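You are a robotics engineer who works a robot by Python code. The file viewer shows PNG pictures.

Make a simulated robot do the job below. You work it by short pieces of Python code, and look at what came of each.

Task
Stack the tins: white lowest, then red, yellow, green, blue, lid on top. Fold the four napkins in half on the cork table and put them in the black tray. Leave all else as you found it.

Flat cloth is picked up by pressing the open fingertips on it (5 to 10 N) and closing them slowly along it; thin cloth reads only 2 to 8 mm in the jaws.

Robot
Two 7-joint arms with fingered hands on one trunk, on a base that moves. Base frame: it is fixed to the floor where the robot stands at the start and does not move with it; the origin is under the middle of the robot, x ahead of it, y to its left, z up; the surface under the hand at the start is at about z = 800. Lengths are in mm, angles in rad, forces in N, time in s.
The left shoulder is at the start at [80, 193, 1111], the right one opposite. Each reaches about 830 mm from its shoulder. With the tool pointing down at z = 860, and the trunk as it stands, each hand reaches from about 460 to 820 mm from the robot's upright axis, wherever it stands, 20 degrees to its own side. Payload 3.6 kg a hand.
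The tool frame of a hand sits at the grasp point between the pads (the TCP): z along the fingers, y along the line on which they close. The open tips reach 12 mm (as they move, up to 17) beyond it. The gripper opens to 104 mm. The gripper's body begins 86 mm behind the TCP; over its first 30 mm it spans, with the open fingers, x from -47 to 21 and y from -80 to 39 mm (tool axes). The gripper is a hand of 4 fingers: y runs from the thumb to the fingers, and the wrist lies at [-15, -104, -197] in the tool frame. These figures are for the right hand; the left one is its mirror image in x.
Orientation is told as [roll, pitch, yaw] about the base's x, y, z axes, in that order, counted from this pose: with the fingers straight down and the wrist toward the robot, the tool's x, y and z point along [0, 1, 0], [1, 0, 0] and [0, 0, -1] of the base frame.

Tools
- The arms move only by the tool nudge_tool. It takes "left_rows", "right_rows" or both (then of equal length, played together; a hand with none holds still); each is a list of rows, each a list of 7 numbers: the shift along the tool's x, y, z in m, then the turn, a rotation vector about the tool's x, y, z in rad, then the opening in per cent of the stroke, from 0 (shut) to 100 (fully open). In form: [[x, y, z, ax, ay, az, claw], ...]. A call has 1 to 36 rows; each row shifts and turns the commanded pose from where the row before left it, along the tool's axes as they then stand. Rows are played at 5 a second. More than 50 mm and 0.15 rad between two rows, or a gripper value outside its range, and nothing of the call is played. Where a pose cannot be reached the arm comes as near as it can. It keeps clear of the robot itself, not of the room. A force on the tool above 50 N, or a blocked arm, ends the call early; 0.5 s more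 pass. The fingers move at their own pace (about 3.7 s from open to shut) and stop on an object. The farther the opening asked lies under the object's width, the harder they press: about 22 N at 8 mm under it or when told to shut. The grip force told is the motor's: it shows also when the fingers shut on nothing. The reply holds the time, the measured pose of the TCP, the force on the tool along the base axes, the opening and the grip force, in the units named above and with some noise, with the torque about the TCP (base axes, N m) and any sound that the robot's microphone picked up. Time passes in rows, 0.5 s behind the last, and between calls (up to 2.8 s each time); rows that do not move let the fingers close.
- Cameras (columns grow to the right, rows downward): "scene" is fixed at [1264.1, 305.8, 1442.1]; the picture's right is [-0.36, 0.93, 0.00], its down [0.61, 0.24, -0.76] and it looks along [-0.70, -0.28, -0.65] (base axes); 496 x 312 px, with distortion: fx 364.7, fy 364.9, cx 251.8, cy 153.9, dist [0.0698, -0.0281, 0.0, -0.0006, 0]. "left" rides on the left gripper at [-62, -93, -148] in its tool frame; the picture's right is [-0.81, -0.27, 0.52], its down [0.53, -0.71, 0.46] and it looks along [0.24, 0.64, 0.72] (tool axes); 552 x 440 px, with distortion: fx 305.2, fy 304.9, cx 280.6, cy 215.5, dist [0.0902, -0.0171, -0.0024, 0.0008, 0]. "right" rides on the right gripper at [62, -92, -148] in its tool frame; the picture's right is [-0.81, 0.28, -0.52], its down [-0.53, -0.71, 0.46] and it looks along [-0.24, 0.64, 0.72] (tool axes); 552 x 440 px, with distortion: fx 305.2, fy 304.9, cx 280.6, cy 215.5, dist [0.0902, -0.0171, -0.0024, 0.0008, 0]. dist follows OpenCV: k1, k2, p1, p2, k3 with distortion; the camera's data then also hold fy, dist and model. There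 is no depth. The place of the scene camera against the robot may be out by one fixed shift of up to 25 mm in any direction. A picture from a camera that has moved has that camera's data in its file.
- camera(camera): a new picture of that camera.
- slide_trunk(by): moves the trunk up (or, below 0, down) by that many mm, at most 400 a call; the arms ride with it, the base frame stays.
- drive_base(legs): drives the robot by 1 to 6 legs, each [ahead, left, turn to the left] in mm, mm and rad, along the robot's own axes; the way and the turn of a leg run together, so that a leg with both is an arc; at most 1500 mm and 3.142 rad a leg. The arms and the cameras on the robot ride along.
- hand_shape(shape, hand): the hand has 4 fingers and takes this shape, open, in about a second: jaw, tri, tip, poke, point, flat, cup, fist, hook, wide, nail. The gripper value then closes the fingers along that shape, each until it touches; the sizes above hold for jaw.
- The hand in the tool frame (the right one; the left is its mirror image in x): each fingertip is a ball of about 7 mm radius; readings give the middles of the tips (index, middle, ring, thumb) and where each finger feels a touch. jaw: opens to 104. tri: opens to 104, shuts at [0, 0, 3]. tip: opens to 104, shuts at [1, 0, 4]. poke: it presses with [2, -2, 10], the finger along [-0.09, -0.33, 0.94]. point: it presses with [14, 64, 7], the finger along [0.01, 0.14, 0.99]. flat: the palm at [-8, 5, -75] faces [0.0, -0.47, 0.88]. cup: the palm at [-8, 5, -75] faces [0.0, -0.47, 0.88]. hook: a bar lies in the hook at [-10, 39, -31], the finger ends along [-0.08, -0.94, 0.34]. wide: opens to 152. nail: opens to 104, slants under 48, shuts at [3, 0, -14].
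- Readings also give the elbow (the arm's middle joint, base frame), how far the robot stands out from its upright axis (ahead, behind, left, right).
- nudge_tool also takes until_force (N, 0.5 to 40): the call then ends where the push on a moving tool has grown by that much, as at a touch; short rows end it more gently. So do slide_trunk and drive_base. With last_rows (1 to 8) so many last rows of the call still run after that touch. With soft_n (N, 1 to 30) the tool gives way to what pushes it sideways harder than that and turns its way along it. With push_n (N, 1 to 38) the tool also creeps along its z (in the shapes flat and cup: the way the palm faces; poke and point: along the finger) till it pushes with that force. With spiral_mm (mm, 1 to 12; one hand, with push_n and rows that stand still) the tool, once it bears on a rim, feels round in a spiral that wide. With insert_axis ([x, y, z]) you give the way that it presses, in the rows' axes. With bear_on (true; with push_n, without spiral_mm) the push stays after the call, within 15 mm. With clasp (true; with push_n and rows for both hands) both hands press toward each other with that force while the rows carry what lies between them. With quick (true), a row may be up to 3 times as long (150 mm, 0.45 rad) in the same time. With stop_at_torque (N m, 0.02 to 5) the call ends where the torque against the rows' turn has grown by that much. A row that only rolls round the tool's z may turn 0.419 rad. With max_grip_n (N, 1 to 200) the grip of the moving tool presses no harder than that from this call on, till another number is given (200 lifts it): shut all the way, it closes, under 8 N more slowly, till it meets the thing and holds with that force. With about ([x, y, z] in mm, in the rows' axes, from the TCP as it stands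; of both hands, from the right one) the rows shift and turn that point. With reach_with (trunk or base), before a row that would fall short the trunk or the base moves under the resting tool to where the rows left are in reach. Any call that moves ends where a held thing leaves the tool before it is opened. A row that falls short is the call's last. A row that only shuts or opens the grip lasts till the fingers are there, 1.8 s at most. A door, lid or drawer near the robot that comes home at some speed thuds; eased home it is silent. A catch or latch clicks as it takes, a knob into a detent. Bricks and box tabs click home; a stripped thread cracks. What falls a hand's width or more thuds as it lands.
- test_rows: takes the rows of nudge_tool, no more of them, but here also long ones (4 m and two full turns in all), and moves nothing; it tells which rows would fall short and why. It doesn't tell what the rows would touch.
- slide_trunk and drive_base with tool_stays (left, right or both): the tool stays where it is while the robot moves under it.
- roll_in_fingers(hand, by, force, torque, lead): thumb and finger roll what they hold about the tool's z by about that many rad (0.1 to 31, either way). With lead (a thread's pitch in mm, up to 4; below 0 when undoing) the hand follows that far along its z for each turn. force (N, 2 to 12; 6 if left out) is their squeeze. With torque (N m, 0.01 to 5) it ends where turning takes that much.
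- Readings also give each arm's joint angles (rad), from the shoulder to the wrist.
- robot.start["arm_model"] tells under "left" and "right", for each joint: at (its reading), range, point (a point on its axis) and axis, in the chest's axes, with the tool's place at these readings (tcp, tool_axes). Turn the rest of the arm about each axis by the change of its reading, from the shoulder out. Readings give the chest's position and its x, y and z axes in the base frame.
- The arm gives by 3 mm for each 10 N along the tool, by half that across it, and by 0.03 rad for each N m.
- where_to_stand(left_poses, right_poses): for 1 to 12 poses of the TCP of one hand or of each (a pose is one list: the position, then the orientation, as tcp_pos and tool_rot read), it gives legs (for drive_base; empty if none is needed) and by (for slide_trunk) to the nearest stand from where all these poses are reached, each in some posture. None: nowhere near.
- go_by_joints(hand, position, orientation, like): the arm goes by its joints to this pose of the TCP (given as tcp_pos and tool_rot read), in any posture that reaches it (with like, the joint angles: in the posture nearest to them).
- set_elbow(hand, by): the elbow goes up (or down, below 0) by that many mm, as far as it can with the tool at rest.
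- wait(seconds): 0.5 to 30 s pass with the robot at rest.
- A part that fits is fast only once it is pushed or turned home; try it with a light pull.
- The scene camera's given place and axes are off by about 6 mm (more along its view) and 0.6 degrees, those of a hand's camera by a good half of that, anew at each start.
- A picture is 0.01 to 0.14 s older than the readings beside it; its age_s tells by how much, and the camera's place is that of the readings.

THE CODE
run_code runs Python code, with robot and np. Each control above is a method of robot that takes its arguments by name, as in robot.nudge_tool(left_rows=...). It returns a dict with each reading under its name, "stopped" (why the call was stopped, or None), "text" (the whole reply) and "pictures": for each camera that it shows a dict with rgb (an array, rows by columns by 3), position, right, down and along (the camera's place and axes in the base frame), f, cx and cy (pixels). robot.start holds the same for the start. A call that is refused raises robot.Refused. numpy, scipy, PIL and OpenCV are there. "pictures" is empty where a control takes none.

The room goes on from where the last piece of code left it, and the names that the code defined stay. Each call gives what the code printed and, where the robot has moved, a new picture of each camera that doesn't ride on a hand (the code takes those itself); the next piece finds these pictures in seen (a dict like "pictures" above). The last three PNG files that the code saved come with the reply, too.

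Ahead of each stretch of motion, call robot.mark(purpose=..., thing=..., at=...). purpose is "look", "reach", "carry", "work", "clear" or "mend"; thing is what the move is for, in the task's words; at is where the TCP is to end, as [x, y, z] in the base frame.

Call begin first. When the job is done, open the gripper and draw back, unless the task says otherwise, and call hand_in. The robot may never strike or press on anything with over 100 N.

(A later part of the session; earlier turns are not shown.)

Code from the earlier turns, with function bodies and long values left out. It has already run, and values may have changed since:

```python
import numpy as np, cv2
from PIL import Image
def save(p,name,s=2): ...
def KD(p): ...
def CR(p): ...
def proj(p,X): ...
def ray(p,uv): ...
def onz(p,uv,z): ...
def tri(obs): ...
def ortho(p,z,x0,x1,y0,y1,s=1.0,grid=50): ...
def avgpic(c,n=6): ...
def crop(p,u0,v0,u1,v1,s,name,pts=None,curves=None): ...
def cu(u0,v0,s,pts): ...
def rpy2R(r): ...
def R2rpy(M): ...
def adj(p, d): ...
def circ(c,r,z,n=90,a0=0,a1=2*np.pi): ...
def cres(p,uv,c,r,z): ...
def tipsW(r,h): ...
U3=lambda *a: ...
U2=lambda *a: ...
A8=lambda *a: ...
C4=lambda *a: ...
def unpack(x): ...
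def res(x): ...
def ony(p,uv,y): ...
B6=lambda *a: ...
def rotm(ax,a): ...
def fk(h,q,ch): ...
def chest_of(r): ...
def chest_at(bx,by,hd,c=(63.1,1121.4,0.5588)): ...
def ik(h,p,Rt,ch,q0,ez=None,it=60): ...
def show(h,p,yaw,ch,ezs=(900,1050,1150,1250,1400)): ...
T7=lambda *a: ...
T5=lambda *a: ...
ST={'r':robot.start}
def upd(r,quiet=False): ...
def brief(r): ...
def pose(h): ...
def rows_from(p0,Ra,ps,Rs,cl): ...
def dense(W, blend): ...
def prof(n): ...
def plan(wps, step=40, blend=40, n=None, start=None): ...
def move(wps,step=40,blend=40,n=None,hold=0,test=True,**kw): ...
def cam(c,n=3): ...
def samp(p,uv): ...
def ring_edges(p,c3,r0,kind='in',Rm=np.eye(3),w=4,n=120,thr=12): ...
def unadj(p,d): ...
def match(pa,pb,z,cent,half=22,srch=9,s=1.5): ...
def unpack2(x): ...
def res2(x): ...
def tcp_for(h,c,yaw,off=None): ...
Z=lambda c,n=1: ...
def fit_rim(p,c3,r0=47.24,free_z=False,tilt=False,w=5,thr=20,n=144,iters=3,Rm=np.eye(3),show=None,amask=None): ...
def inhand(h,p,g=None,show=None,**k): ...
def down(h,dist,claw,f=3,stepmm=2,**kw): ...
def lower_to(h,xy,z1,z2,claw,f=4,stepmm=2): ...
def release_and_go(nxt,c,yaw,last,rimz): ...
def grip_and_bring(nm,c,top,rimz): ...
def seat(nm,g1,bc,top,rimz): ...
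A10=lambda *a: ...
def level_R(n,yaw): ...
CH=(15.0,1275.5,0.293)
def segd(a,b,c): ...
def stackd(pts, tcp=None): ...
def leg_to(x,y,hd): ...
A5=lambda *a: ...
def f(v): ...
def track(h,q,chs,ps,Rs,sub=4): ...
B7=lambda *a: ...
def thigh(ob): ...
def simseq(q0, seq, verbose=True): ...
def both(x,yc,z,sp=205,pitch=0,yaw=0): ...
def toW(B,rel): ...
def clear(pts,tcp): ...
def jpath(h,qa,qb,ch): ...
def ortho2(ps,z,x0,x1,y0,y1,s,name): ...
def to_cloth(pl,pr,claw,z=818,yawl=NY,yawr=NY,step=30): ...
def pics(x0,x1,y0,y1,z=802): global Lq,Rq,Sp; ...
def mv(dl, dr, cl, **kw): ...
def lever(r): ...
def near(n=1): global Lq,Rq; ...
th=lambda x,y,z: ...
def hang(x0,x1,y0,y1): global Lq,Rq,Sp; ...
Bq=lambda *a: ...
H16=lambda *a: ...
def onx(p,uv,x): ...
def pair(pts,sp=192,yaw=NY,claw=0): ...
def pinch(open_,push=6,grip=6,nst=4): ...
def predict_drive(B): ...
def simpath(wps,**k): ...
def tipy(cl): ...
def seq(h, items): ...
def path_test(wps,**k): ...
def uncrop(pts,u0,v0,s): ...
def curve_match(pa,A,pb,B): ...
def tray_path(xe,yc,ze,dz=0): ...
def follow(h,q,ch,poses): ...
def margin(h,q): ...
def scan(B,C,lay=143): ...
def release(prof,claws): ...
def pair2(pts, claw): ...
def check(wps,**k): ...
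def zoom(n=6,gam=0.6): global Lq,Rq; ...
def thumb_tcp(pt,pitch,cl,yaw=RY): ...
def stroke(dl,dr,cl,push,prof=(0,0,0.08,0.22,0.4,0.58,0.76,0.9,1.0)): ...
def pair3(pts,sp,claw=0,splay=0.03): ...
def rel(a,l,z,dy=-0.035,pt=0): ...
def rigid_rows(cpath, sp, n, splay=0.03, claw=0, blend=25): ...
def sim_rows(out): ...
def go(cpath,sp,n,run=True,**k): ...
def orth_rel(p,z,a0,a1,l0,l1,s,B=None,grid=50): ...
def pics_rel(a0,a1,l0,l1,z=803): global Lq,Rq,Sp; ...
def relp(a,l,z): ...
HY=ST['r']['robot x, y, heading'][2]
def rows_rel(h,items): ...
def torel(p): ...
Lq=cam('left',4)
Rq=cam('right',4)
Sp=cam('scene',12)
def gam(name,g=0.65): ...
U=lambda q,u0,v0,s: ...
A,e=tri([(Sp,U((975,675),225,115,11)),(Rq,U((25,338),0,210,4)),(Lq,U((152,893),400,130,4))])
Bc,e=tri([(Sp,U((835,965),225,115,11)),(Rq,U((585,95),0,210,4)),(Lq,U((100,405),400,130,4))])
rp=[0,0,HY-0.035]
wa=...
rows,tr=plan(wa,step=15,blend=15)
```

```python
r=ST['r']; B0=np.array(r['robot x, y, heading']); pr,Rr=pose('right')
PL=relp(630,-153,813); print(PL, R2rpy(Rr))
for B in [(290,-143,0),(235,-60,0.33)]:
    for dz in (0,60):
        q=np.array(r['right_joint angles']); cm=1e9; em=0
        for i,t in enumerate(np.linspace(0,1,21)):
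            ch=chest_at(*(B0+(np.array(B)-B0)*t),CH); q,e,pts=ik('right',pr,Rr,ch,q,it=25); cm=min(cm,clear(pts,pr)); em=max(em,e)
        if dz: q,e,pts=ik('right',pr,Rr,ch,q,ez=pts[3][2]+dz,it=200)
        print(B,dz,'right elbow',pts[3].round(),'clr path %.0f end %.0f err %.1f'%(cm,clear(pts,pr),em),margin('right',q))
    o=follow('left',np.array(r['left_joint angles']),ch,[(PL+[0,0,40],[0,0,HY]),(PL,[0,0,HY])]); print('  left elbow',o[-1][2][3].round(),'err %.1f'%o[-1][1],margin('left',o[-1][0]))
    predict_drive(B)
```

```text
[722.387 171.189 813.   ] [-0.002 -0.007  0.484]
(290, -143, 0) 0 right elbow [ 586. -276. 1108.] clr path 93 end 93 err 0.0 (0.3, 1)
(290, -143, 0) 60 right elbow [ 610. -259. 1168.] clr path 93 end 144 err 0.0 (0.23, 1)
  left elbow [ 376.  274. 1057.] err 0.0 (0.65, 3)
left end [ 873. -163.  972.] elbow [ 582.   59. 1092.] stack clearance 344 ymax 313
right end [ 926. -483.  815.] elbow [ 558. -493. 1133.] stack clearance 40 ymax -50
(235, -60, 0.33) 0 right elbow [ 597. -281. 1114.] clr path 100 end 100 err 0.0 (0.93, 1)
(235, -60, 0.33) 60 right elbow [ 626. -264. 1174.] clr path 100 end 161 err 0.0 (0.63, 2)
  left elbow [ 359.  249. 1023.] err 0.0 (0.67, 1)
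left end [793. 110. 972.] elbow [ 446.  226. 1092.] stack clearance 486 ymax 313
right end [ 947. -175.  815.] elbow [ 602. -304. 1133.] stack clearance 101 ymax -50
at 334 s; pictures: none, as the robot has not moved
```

```python
pl,Rl=pose('left'); q=np.array(r['left_joint angles']); em=0; ym=0
for t in np.linspace(0,1,21):
    ch=chest_at(*(B0+(np.array((290,-143,0))-B0)*t),CH); q,e,pts=ik('left',pl,Rl,ch,q,it=25); em=max(em,e); ym=max(ym,pts[3][1])
print('left elbow',pts[3].round(),'err %.1f ymax %.0f'%(em,ym),margin('left',q)); assert em<2 and ym<450
BR=tuple(B0)
robot.mark(purpose='mend',thing='red napkin',at=[722,171,813])
r=upd(robot.hand_shape(shape='jaw',hand='left'),True)
r=upd(robot.drive_base(legs=[leg_to(290,-143,0)],tool_stays='both'))
def pics_B(a0,a1,l0,l1,B,z=803):
    global Lq,Rq,Sp
    Lq=cam('left');Rq=cam('right');Sp=cam('scene',6)
    Image.fromarray(np.concatenate([cv2.resize(p['rgb'],None,fx=1.6,fy=1.6,interpolation=cv2.INTER_CUBIC) for p in (Lq,Rq)],1)).save('a.png')
    uv=proj(Sp,np.array([wB(B,a,l,zz) for a in (a0,a1) for l in (l0,l1) for zz in (800,880)])); u0,v0=np.maximum(uv.min(0),0).astype(int); u1,v1=np.minimum(uv.max(0),[496,312]).astype(int)
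    crop(Sp,u0,v0,u1,v1,max(2,int(1100/(u1-u0))),'b.png')
    Image.fromarray(np.concatenate([orth_rel(p,z,a0,a1,l0,l1,600/(l1-l0),B) for p in (Lq,Rq,Sp)],1)).save('c.png')
def wB(B,a,l,z): return np.array([B[0],B[1],0])+rotm((0,0,1),B[2])@np.array([a,l,z],float)
def toB(B,p): return rotm((0,0,1),-B[2])@(np.array(p)-[B[0],B[1],0])
pics_B(470,700,-400,-80,BR)
```

```text
left elbow [ 250.  332. 1156.] err 0.0 ymax 372 (0.16, 3)
t 339.2 stopped: None | base [246.7, -98.1, 0.132] chest [265.6, -95.1, 1276.8] out [630.0, 260.0, 550.0, 280.0]
  l [616.1, 271.1, 976.6] [0.002, 0.003, 0.485] F [-0.1, 0.0, 0.0] w 95.5 g 0.0 elb [268.0, 378.0, 1129.0]
  r [823.6, 20.4, 819.7] [-0.002, -0.003, 0.487] F [0.2, -0.3, -0.3] w 3.8 g 9.2 elb [580.0, -265.0, 1113.0]
   + cut short : leg 1
at 341 s; pictures: scene, a.png, b.png, c.png
```

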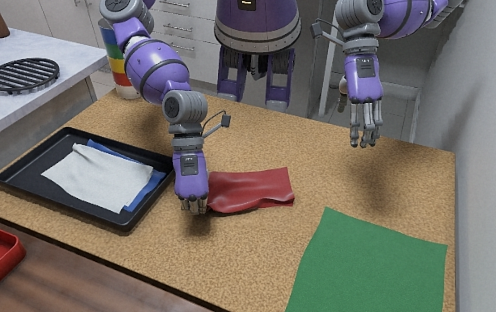

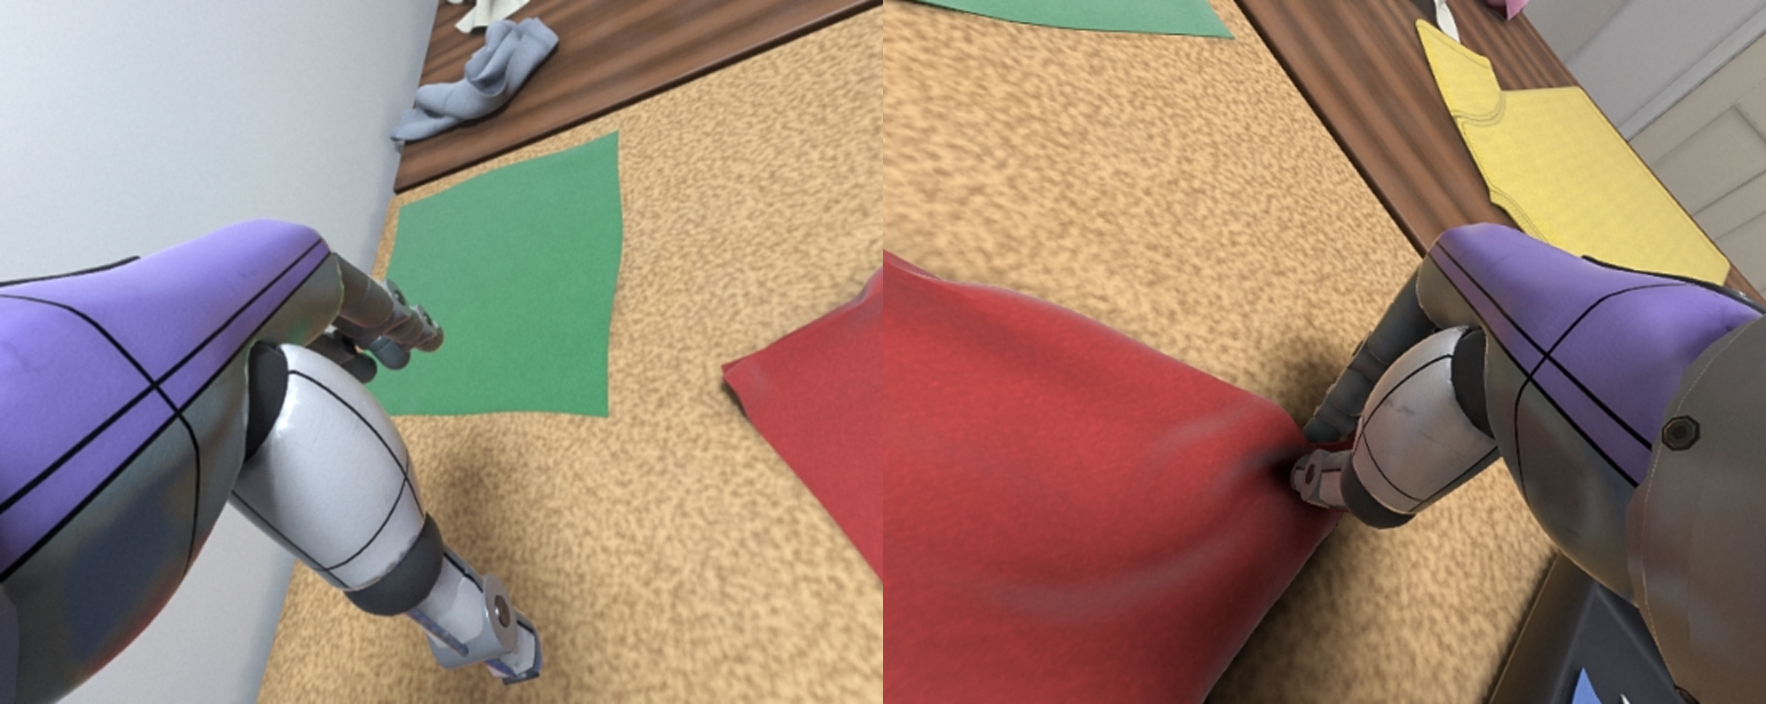

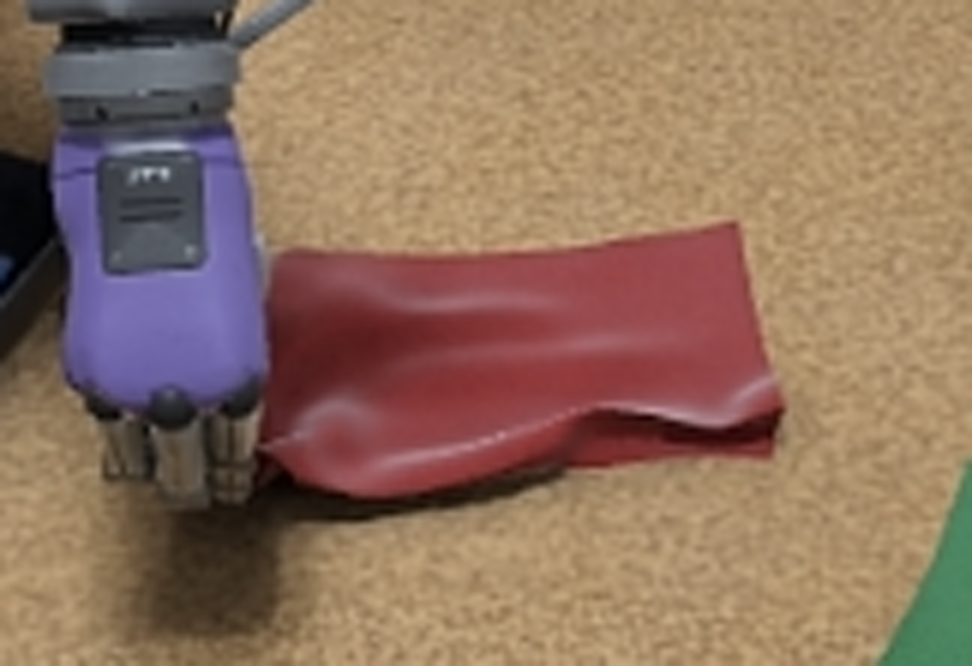

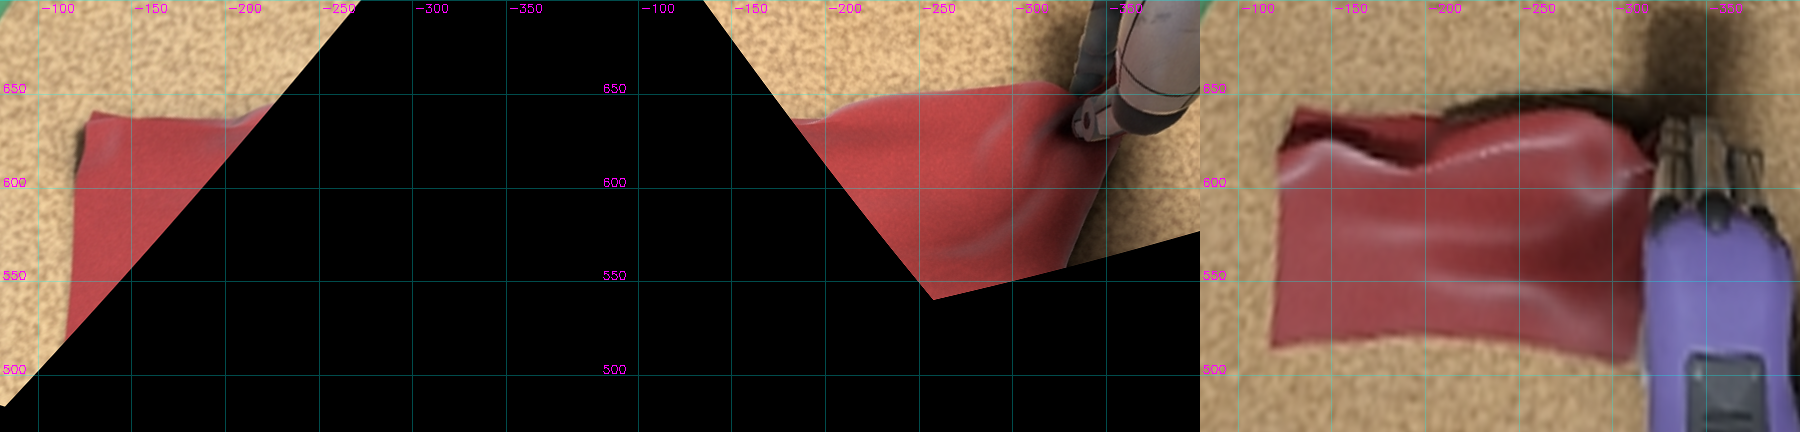

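```python
print([l for l in ST['r']['text'].split('\n') if 'cut' in l or 'bump' in l])
YB=BR[2]-0.03
wa={'left':[(wB(BR,622,-140,880),[0,0,YB],45),(wB(BR,631,-158,845),[0,0.003,YB],28),(wB(BR,631,-158,817),[0,0.005,YB],26)]}
rows,tr=plan(wa,n=14,blend=25); print(robot.test_rows(**rows)['text']); simpath(wa,n=14,blend=25)
r=move(wa,n=14,blend=25)
r=upd(robot.nudge_tool(left_rows=Z(26,4),push_n=6)); print(lever(r),r['left_fingertips'],toB(BR,pose('left')[0]),r['left_torque'])
pics_B(470,700,-400,-80,BR); near(2)
```

```text
['cut short: leg 1']
every row is in reach
left fingertips at the last pose, as now bent (base frame): [[777.0, 188.0, 813.0], [771.0, 205.0, 813.0], [765.0, 220.0, 817.0], [672.0, 139.0, 817.0]]
left end elbow [ 366.  257. 1024.] stack clearance 481 elbow ymax 373 err 0.0
t 346.6 stopped: None | base [246.6, -98.0, 0.132] chest [264.3, -94.9, 1277.2] out [630.0, 260.0, 410.0, 280.0]
  l [724.6, 167.8, 817.1] [0.002, 0.005, 0.485] F [0.0, 0.2, -0.2] w 26.9 g 0.0 elb [365.0, 257.0, 1024.0]
  r [822.8, 20.7, 820.0] [-0.002, -0.005, 0.489] F [-0.2, -0.5, 0.2] w 3.8 g 8.8 elb [579.0, -265.0, 1113.0]
   + left joints allow a turn about the tool's z of : [2.443, -0.873]
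t 347.6 stopped: None | base [246.6, -98.0, 0.132] chest [263.8, -95.1, 1277.3] out [630.0, 260.0, 410.0, 280.0]
  l [725.1, 167.4, 812.2] [0.0, 0.005, 0.485] F [-0.6, 0.8, 5.7] w 28.3 g 0.0 elb [365.0, 255.0, 1023.0]
  r [822.6, 20.4, 820.1] [-0.002, -0.005, 0.489] F [0.1, -0.3, 0.1] w 3.8 g 8.7 elb [579.0, -265.0, 1113.0]
   + left_mean force : [-0.31, 0.2, 2.07]
   + left_touch : [[-10.5, 21.1, 11.8], None, None, None]
   + right_mean force : [0.12, -0.42, 0.16]
   + left joints allow a turn about the tool's z of : [2.269, -0.698]
{'left': (np.float64(5.7), 9), 'right': (np.float64(0.1), 42)} [[-5.3, 20.6, 4.5], [11.2, 21.2, 3.6], [27.2, 20.5, 0.0], [-0.5, -21.0, 2.9]] [ 630.486 -157.635  812.2  ] [-0.06, 0.06, -0.01]
at 348 s; pictures: scene, b.png, c.png, a.png
```

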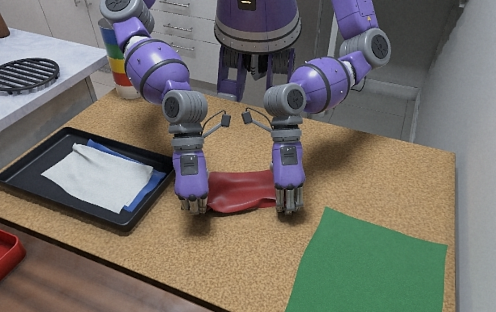

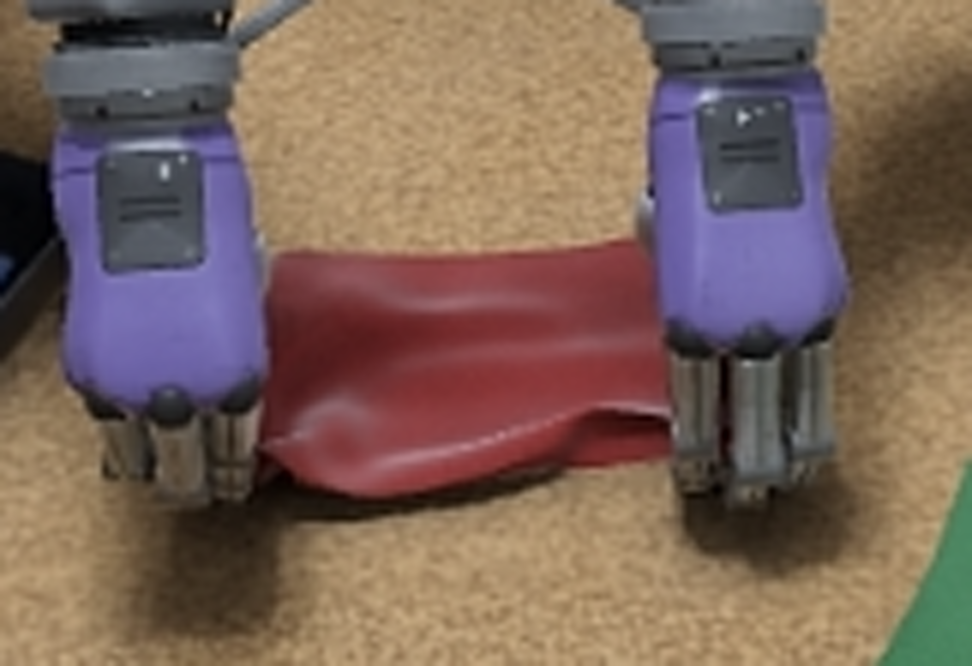

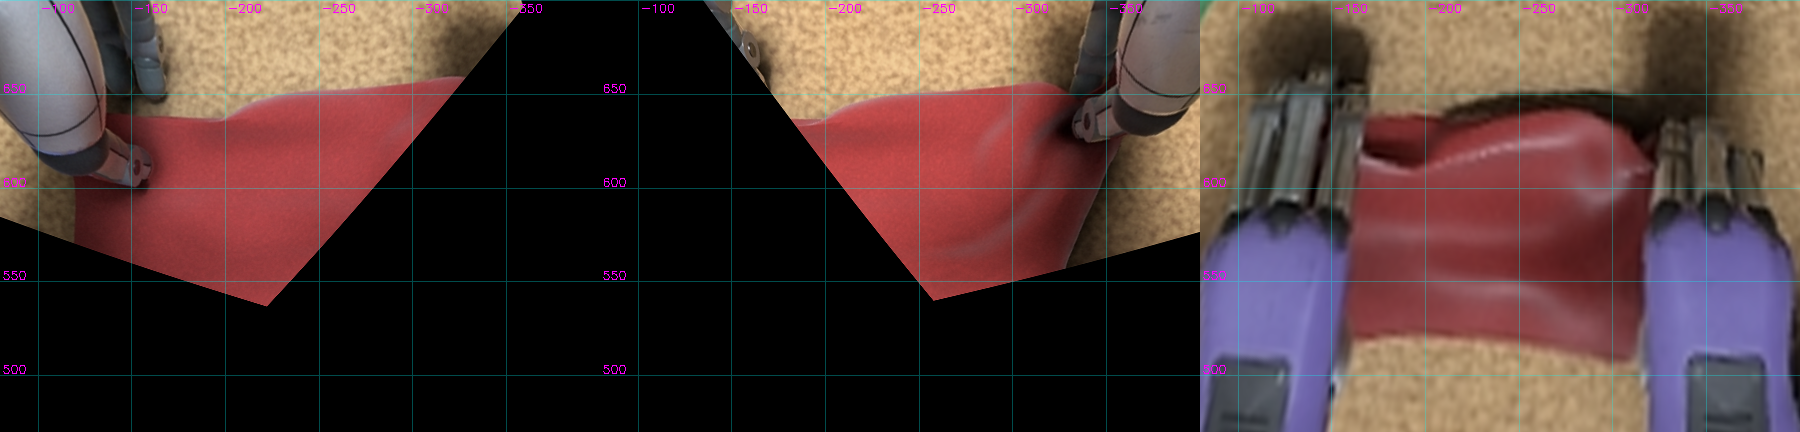

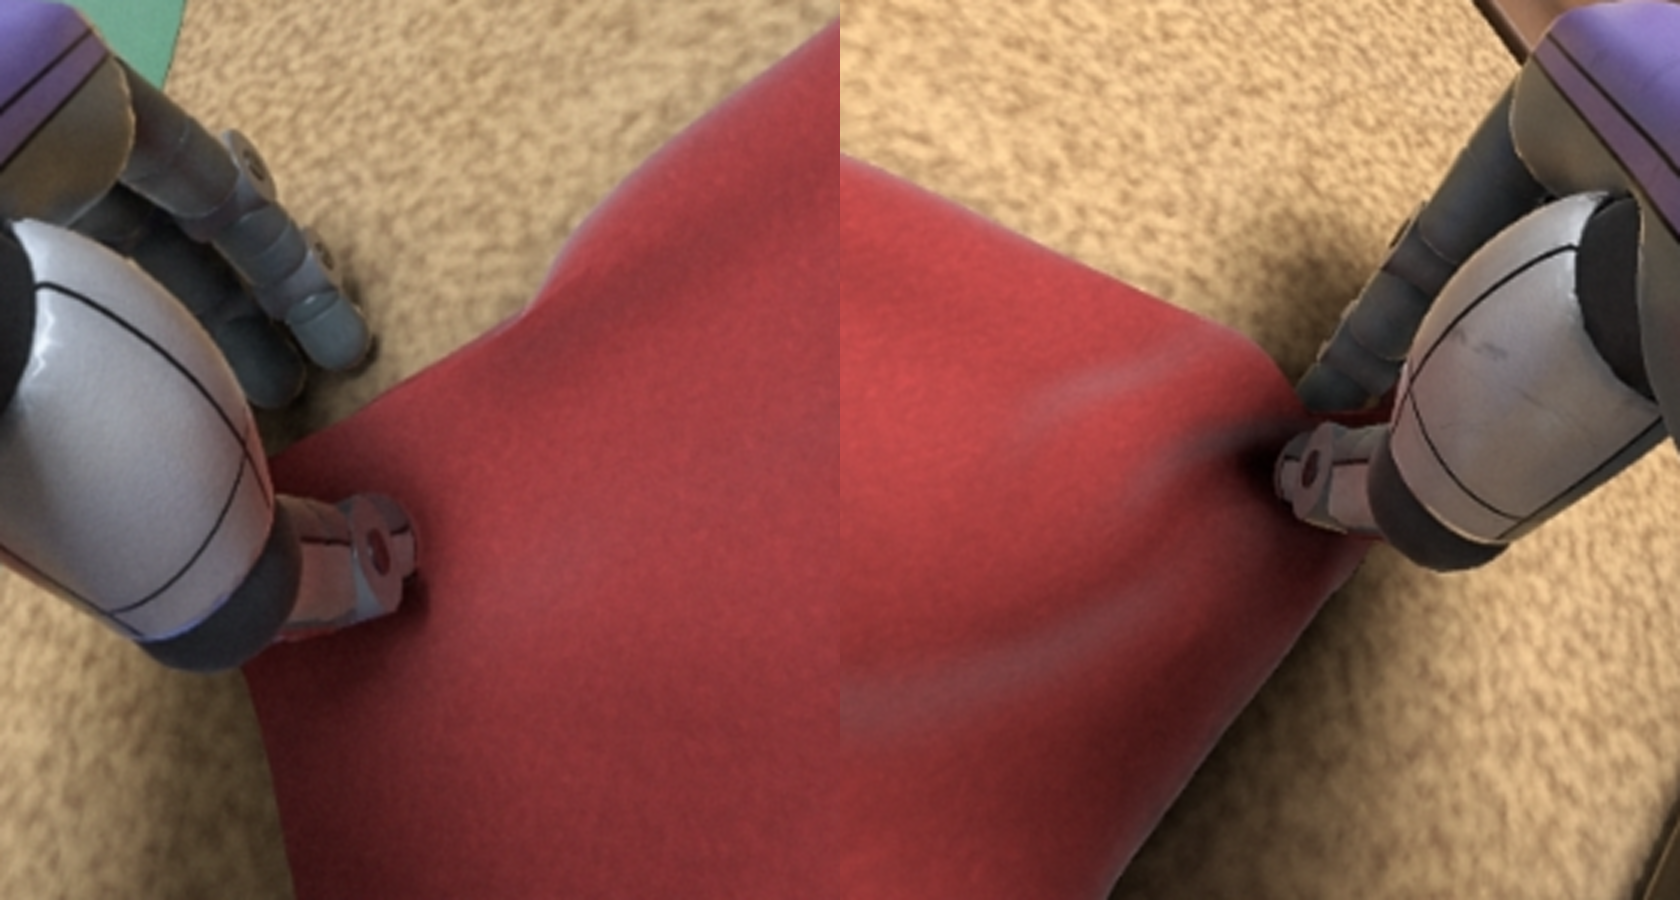

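```python
rw=[[0,0,0,0.012,0,0,26]]+[[0,-0.001,0,0,0,0,0]]*5+Z(0,3)
r=upd(robot.nudge_tool(left_rows=rw,push_n=5,max_grip_n=6.5)); print(lever(r),r['left_fingertips'])
r=upd(robot.nudge_tool(left_rows=Z(0,2),push_n=4,max_grip_n=13)); print(lever(r),r['left_fingertips'],toB(BR,pose('left')[0]))
pics_B(470,700,-400,-80,BR); zoom(4,0.55)
```

```text
t 351.2 stopped: None | base [246.6, -98.0, 0.132] chest [264.3, -95.0, 1277.2] out [630.0, 260.0, 410.0, 280.0]
  l [722.7, 165.0, 813.9] [-0.002, 0.012, 0.483] F [2.9, 0.6, 4.9] w 0.0 g 6.0 elb [364.0, 255.0, 1022.0]
  r [823.0, 20.6, 820.1] [-0.002, -0.005, 0.489] F [0.1, -0.1, 0.3] w 3.8 g 8.6 elb [579.0, -265.0, 1113.0]
   + left_mean force : [2.87, 0.69, 4.69]
   + right_mean force : [0.11, -0.24, 0.08]
   + left joints allow a turn about the tool's z of : [2.269, -0.698]
{'left': (np.float64(4.9), 1), 'right': (np.float64(0.3), 62)} [[-6.4, 3.1, 4.9], [12.0, 4.5, 4.4], [27.6, 0.0, 0.4], [0.6, -8.9, 4.8]]
t 351.9 stopped: None | base [246.6, -98.0, 0.132] chest [264.3, -95.0, 1277.2] out [630.0, 260.0, 410.0, 280.0]
  l [722.6, 165.1, 813.8] [-0.002, 0.012, 0.483] F [2.5, 0.7, 4.6] w 0.0 g 13.0 elb [364.0, 255.0, 1022.0]
  r [822.9, 20.6, 820.2] [-0.002, -0.005, 0.489] F [0.0, -0.4, 0.1] w 3.8 g 8.7 elb [579.0, -265.0, 1113.0]
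   + left_mean force : [2.7, 0.71, 4.63]
   + right_mean force : [0.1, -0.24, 0.08]
   + left joints allow a turn about the tool's z of : [2.443, -0.698]
{'left': (np.float64(4.6), -2), 'right': (np.float64(0.1), 20)} [[-8.1, 2.4, 3.7], [12.0, 4.5, 4.4], [27.6, 0.0, 0.4], [1.0, -7.3, 3.4]] [ 627.176 -158.399  813.8  ]
at 352 s; pictures: scene, b.png, c.png, a.png
```

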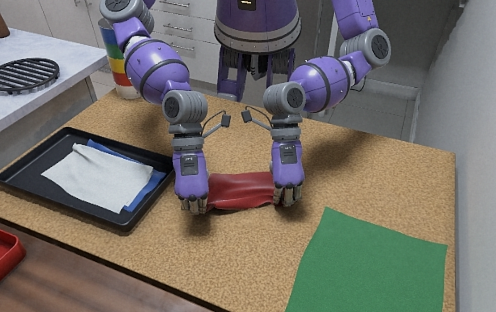

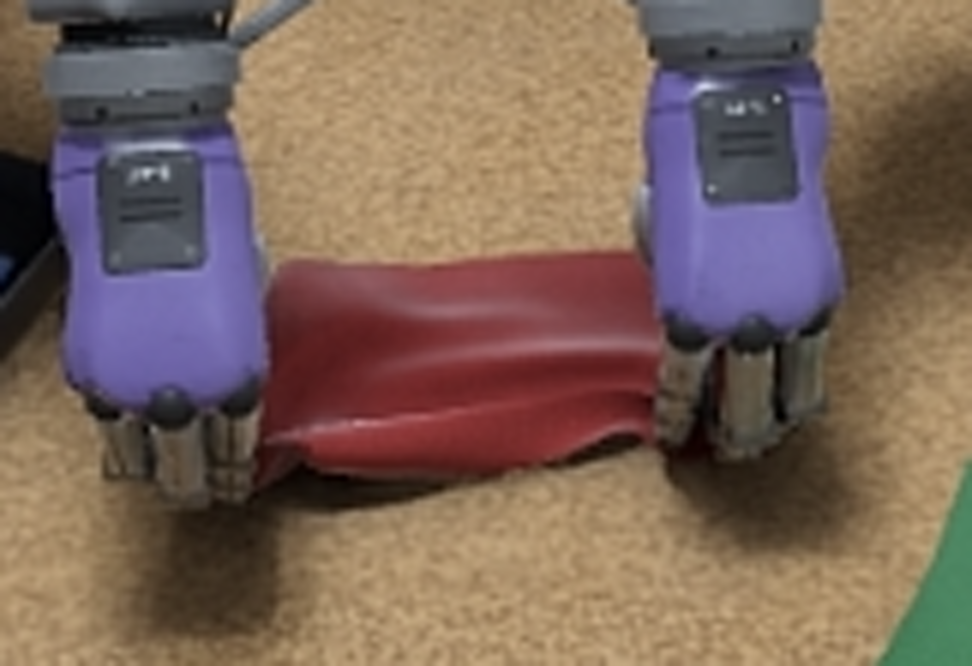

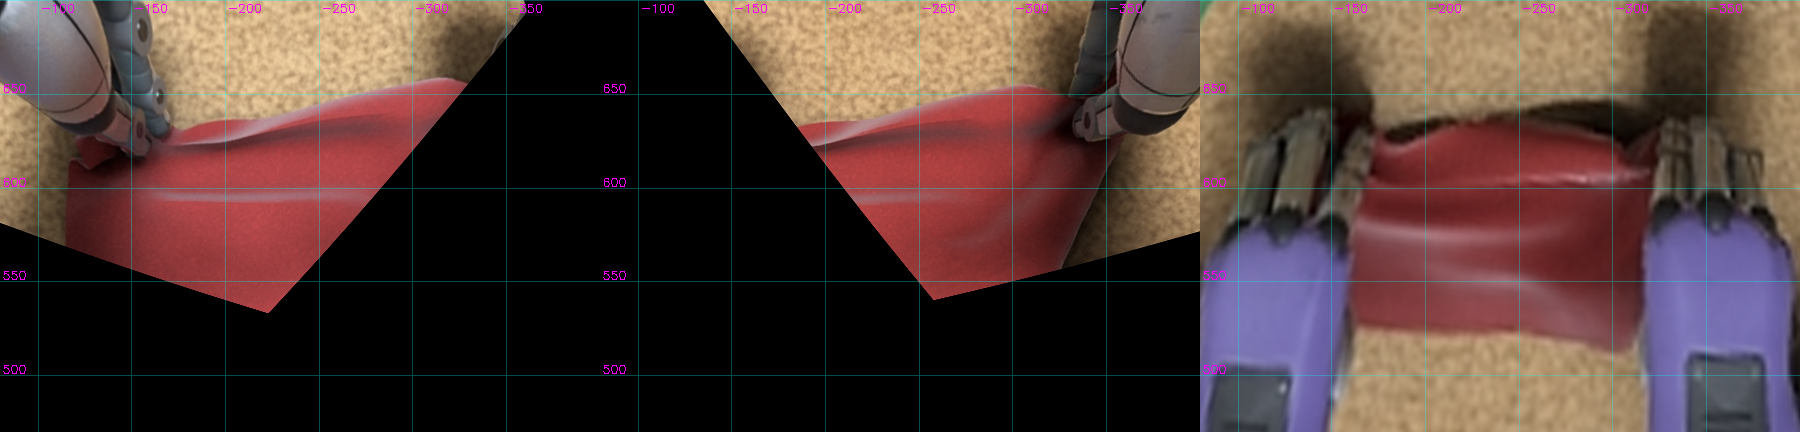

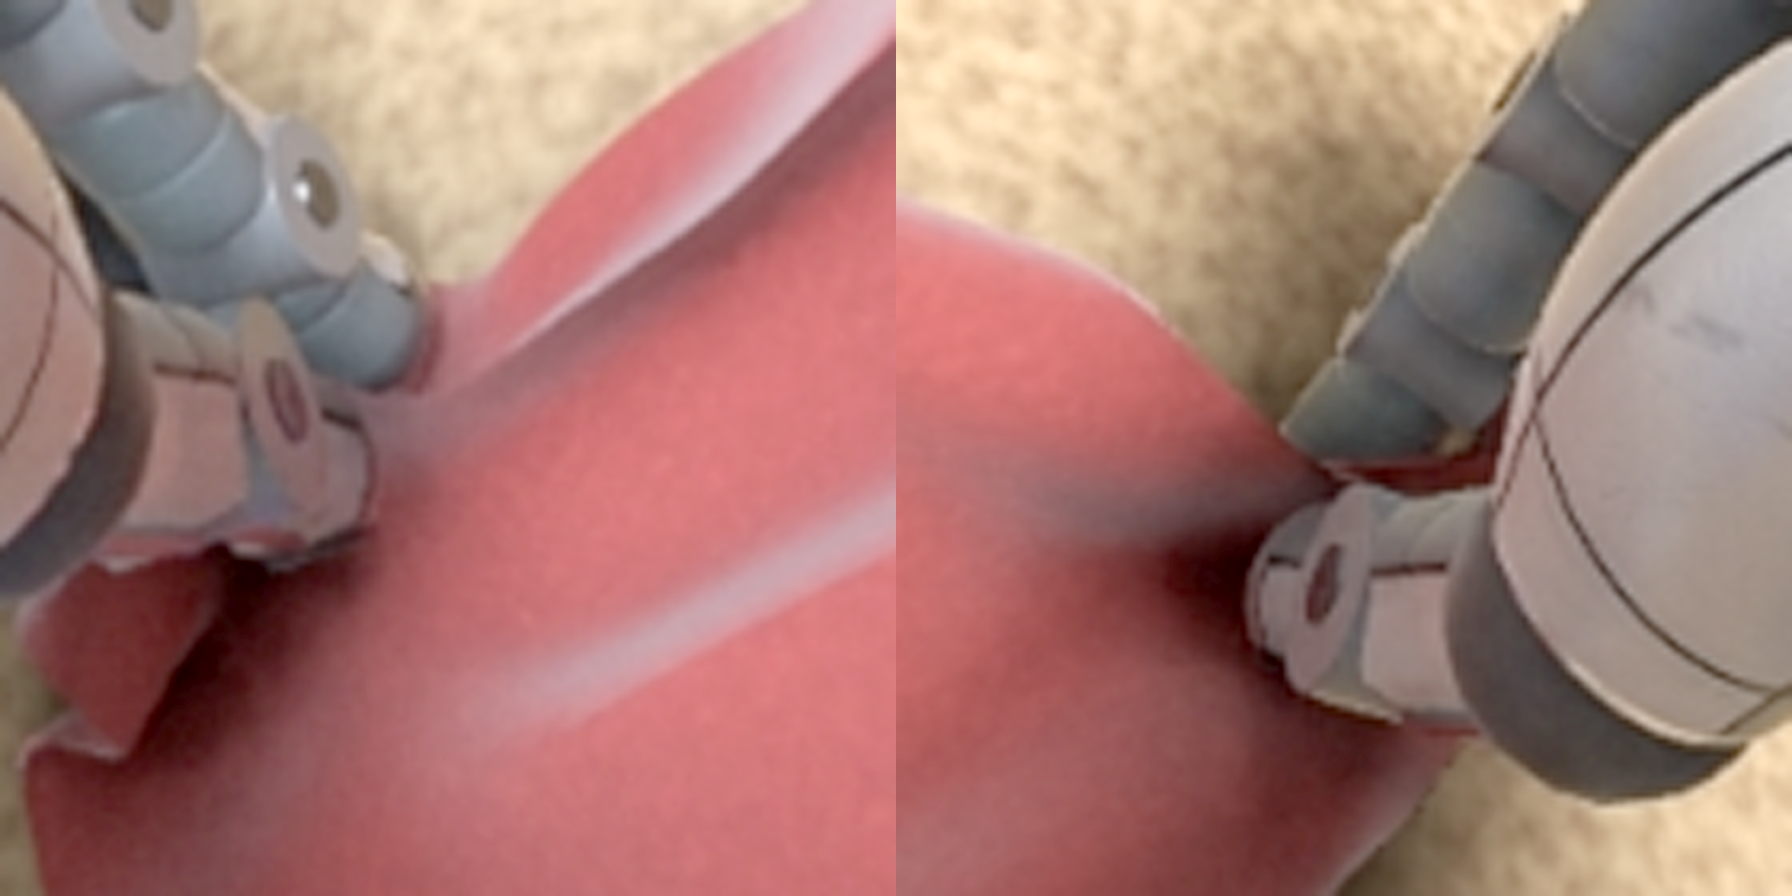

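```python
pl,_=pose('left');pr,_=pose('right'); c0=(pl+pr)/2; d=pl-pr; y0=np.arctan2(-d[0],d[1]); print(c0,y0,np.linalg.norm(d))
robot.mark(purpose='carry',thing='red napkin',at=[float(v) for v in pl+[-8,-5,40]])
r=go([(c0[0]-3,c0[1]-2,832,y0),(c0[0]-10,c0[1]-6,855,y0-0.03)],175,6,splay=0.0); print(r['left_fingertips'],r['right_fingertips'])
pics_B(470,700,-400,-80,BR); zoom(4,0.55)
```

```text
[772.75  92.85 817.  ] 0.6067671568834988 176.0150561741807
left end [715. 160. 855.] elbow [ 367.  256. 1024.] stack clearance 465 elbow ymax 256 err 0.0
right end [810.  14. 855.] elbow [ 588. -295. 1128.] stack clearance 93 elbow ymax -268 err 0.0
max step 10 every row is in reach
t 353.7 stopped: None | base [246.6, -98.0, 0.132] chest [264.4, -94.9, 1277.2] out [620.0, 260.0, 410.0, 310.0]
  l [713.0, 160.0, 852.5] [0.002, 0.011, 0.564] F [-0.2, 0.3, 0.0] w 0.0 g 13.5 elb [366.0, 255.0, 1023.0]
  r [810.8, 13.4, 855.0] [-0.003, 0.0, 0.559] F [0.5, 0.0, 0.1] w 3.8 g 8.9 elb [587.0, -295.0, 1126.0]
   + left joints allow a turn about the tool's z of : [2.967, -1.222]
   + right joints allow a turn about the tool's z of : [1.222, -1.047]
[[-8.3, 2.0, 3.1], [12.0, 4.5, 4.4], [27.6, 0.0, 0.4], [2.0, -5.9, 3.7]] [[3.8, -1.8, 2.1], [-9.4, -2.7, -59.2], [-25.1, -4.2, -66.4], [-1.6, -15.0, 1.7]]
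at 354 s; pictures: scene, b.png, c.png, a.png
```

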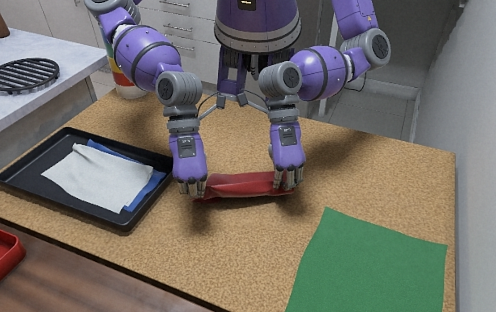

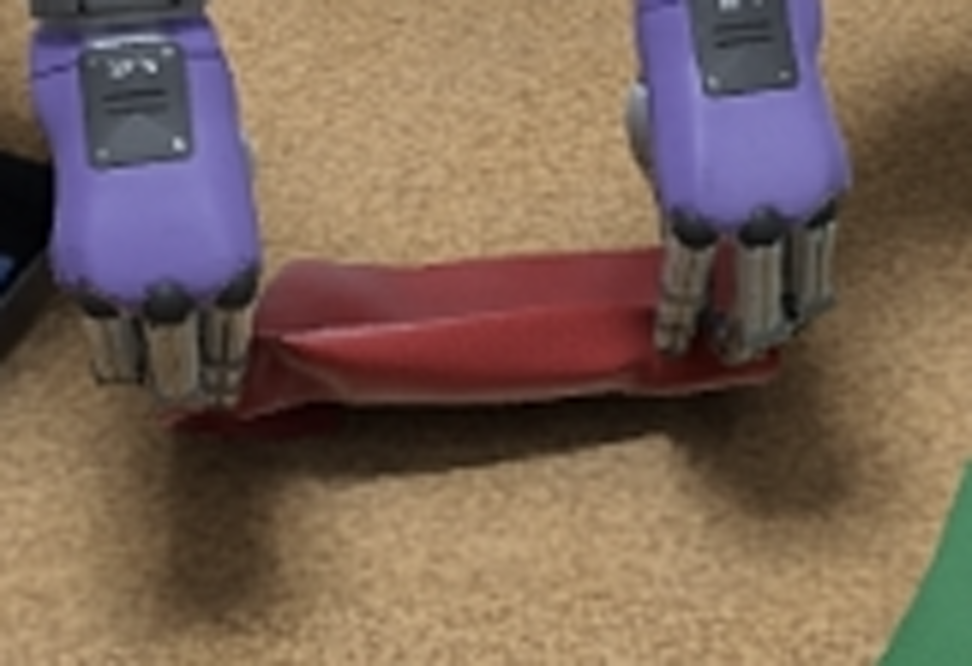

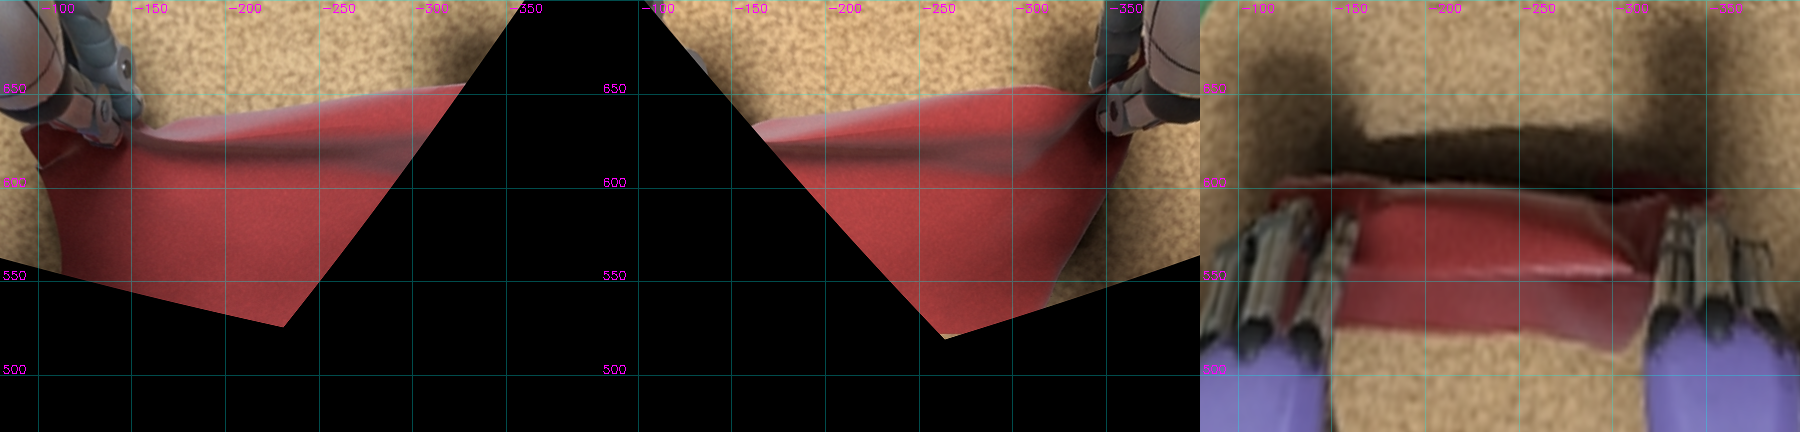

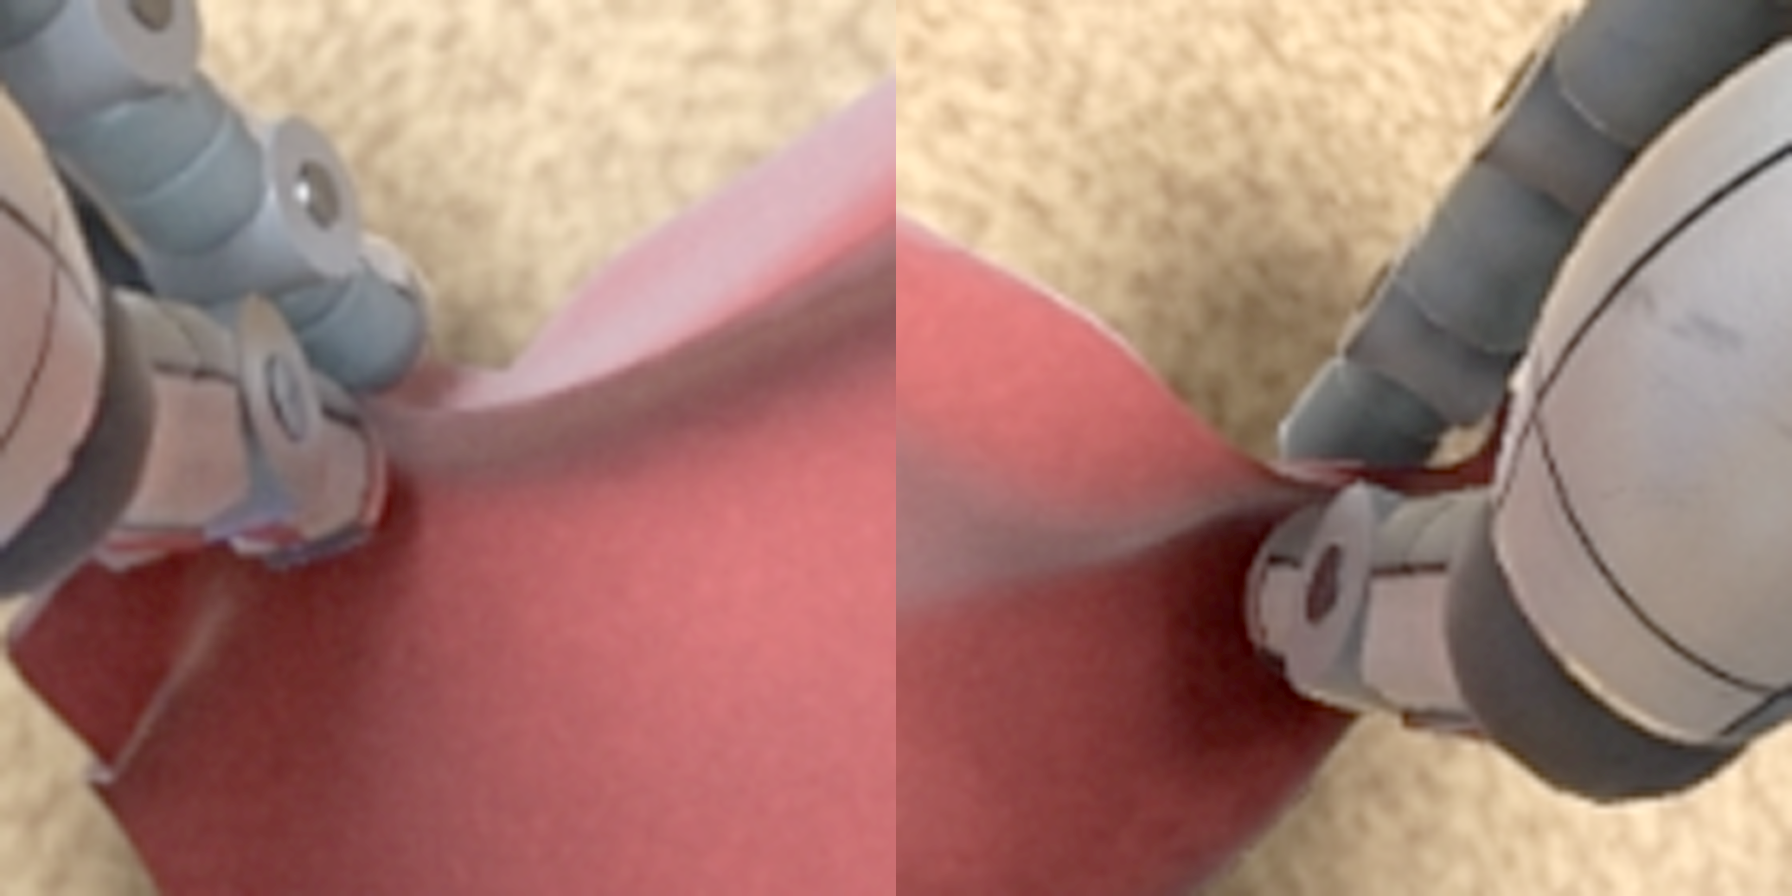

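```python
robot.mark(purpose='carry',thing='red napkin',at=[790,150,980])
r=go([(748,78,910,0.55),(755,75,965,0.45),(800,60,982,0.1)],175,12,splay=0.01); print(r['left_fingertips'],r['right_fingertips'])
hang(720,880,-90,220)
Sp=cam('scene',12); crop(Sp,150,135,320,250,7,'b.png'); gam('b.png')
```

```text
left end [791. 147. 982.] elbow [ 439.  269. 1082.] stack clearance 461 elbow ymax 275 err 0.0
right end [809. -27. 982.] elbow [ 605. -324. 1175.] stack clearance 92 elbow ymax -300 err 0.0
max step 22 every row is in reach
t 356.6 stopped: None | base [246.6, -98.0, 0.132] chest [264.7, -94.8, 1276.7] out [620.0, 260.0, 420.0, 340.0]
  l [790.7, 147.8, 982.4] [0.002, -0.005, 0.089] F [-0.1, 0.3, -0.3] w 0.0 g 13.3 elb [438.0, 269.0, 1081.0]
  r [809.3, -27.0, 981.7] [0.003, 0.0, 0.112] F [0.6, -0.2, -0.2] w 3.8 g 9.2 elb [606.0, -324.9, 1176.0]
   + left joints allow a turn about the tool's z of : [1.92, -1.047]
   + right joints allow a turn about the tool's z of : [1.571, -1.92]
[[-8.5, 1.1, 4.5], [12.0, 4.5, 4.4], [27.6, 0.0, 0.4], [2.0, -5.9, 3.7]] [[3.8, -1.8, 2.1], [-9.4, -2.7, -59.2], [-25.1, -4.2, -66.4], [-1.6, -15.0, 1.7]]
at 358 s; pictures: scene, a.png, b.png
```

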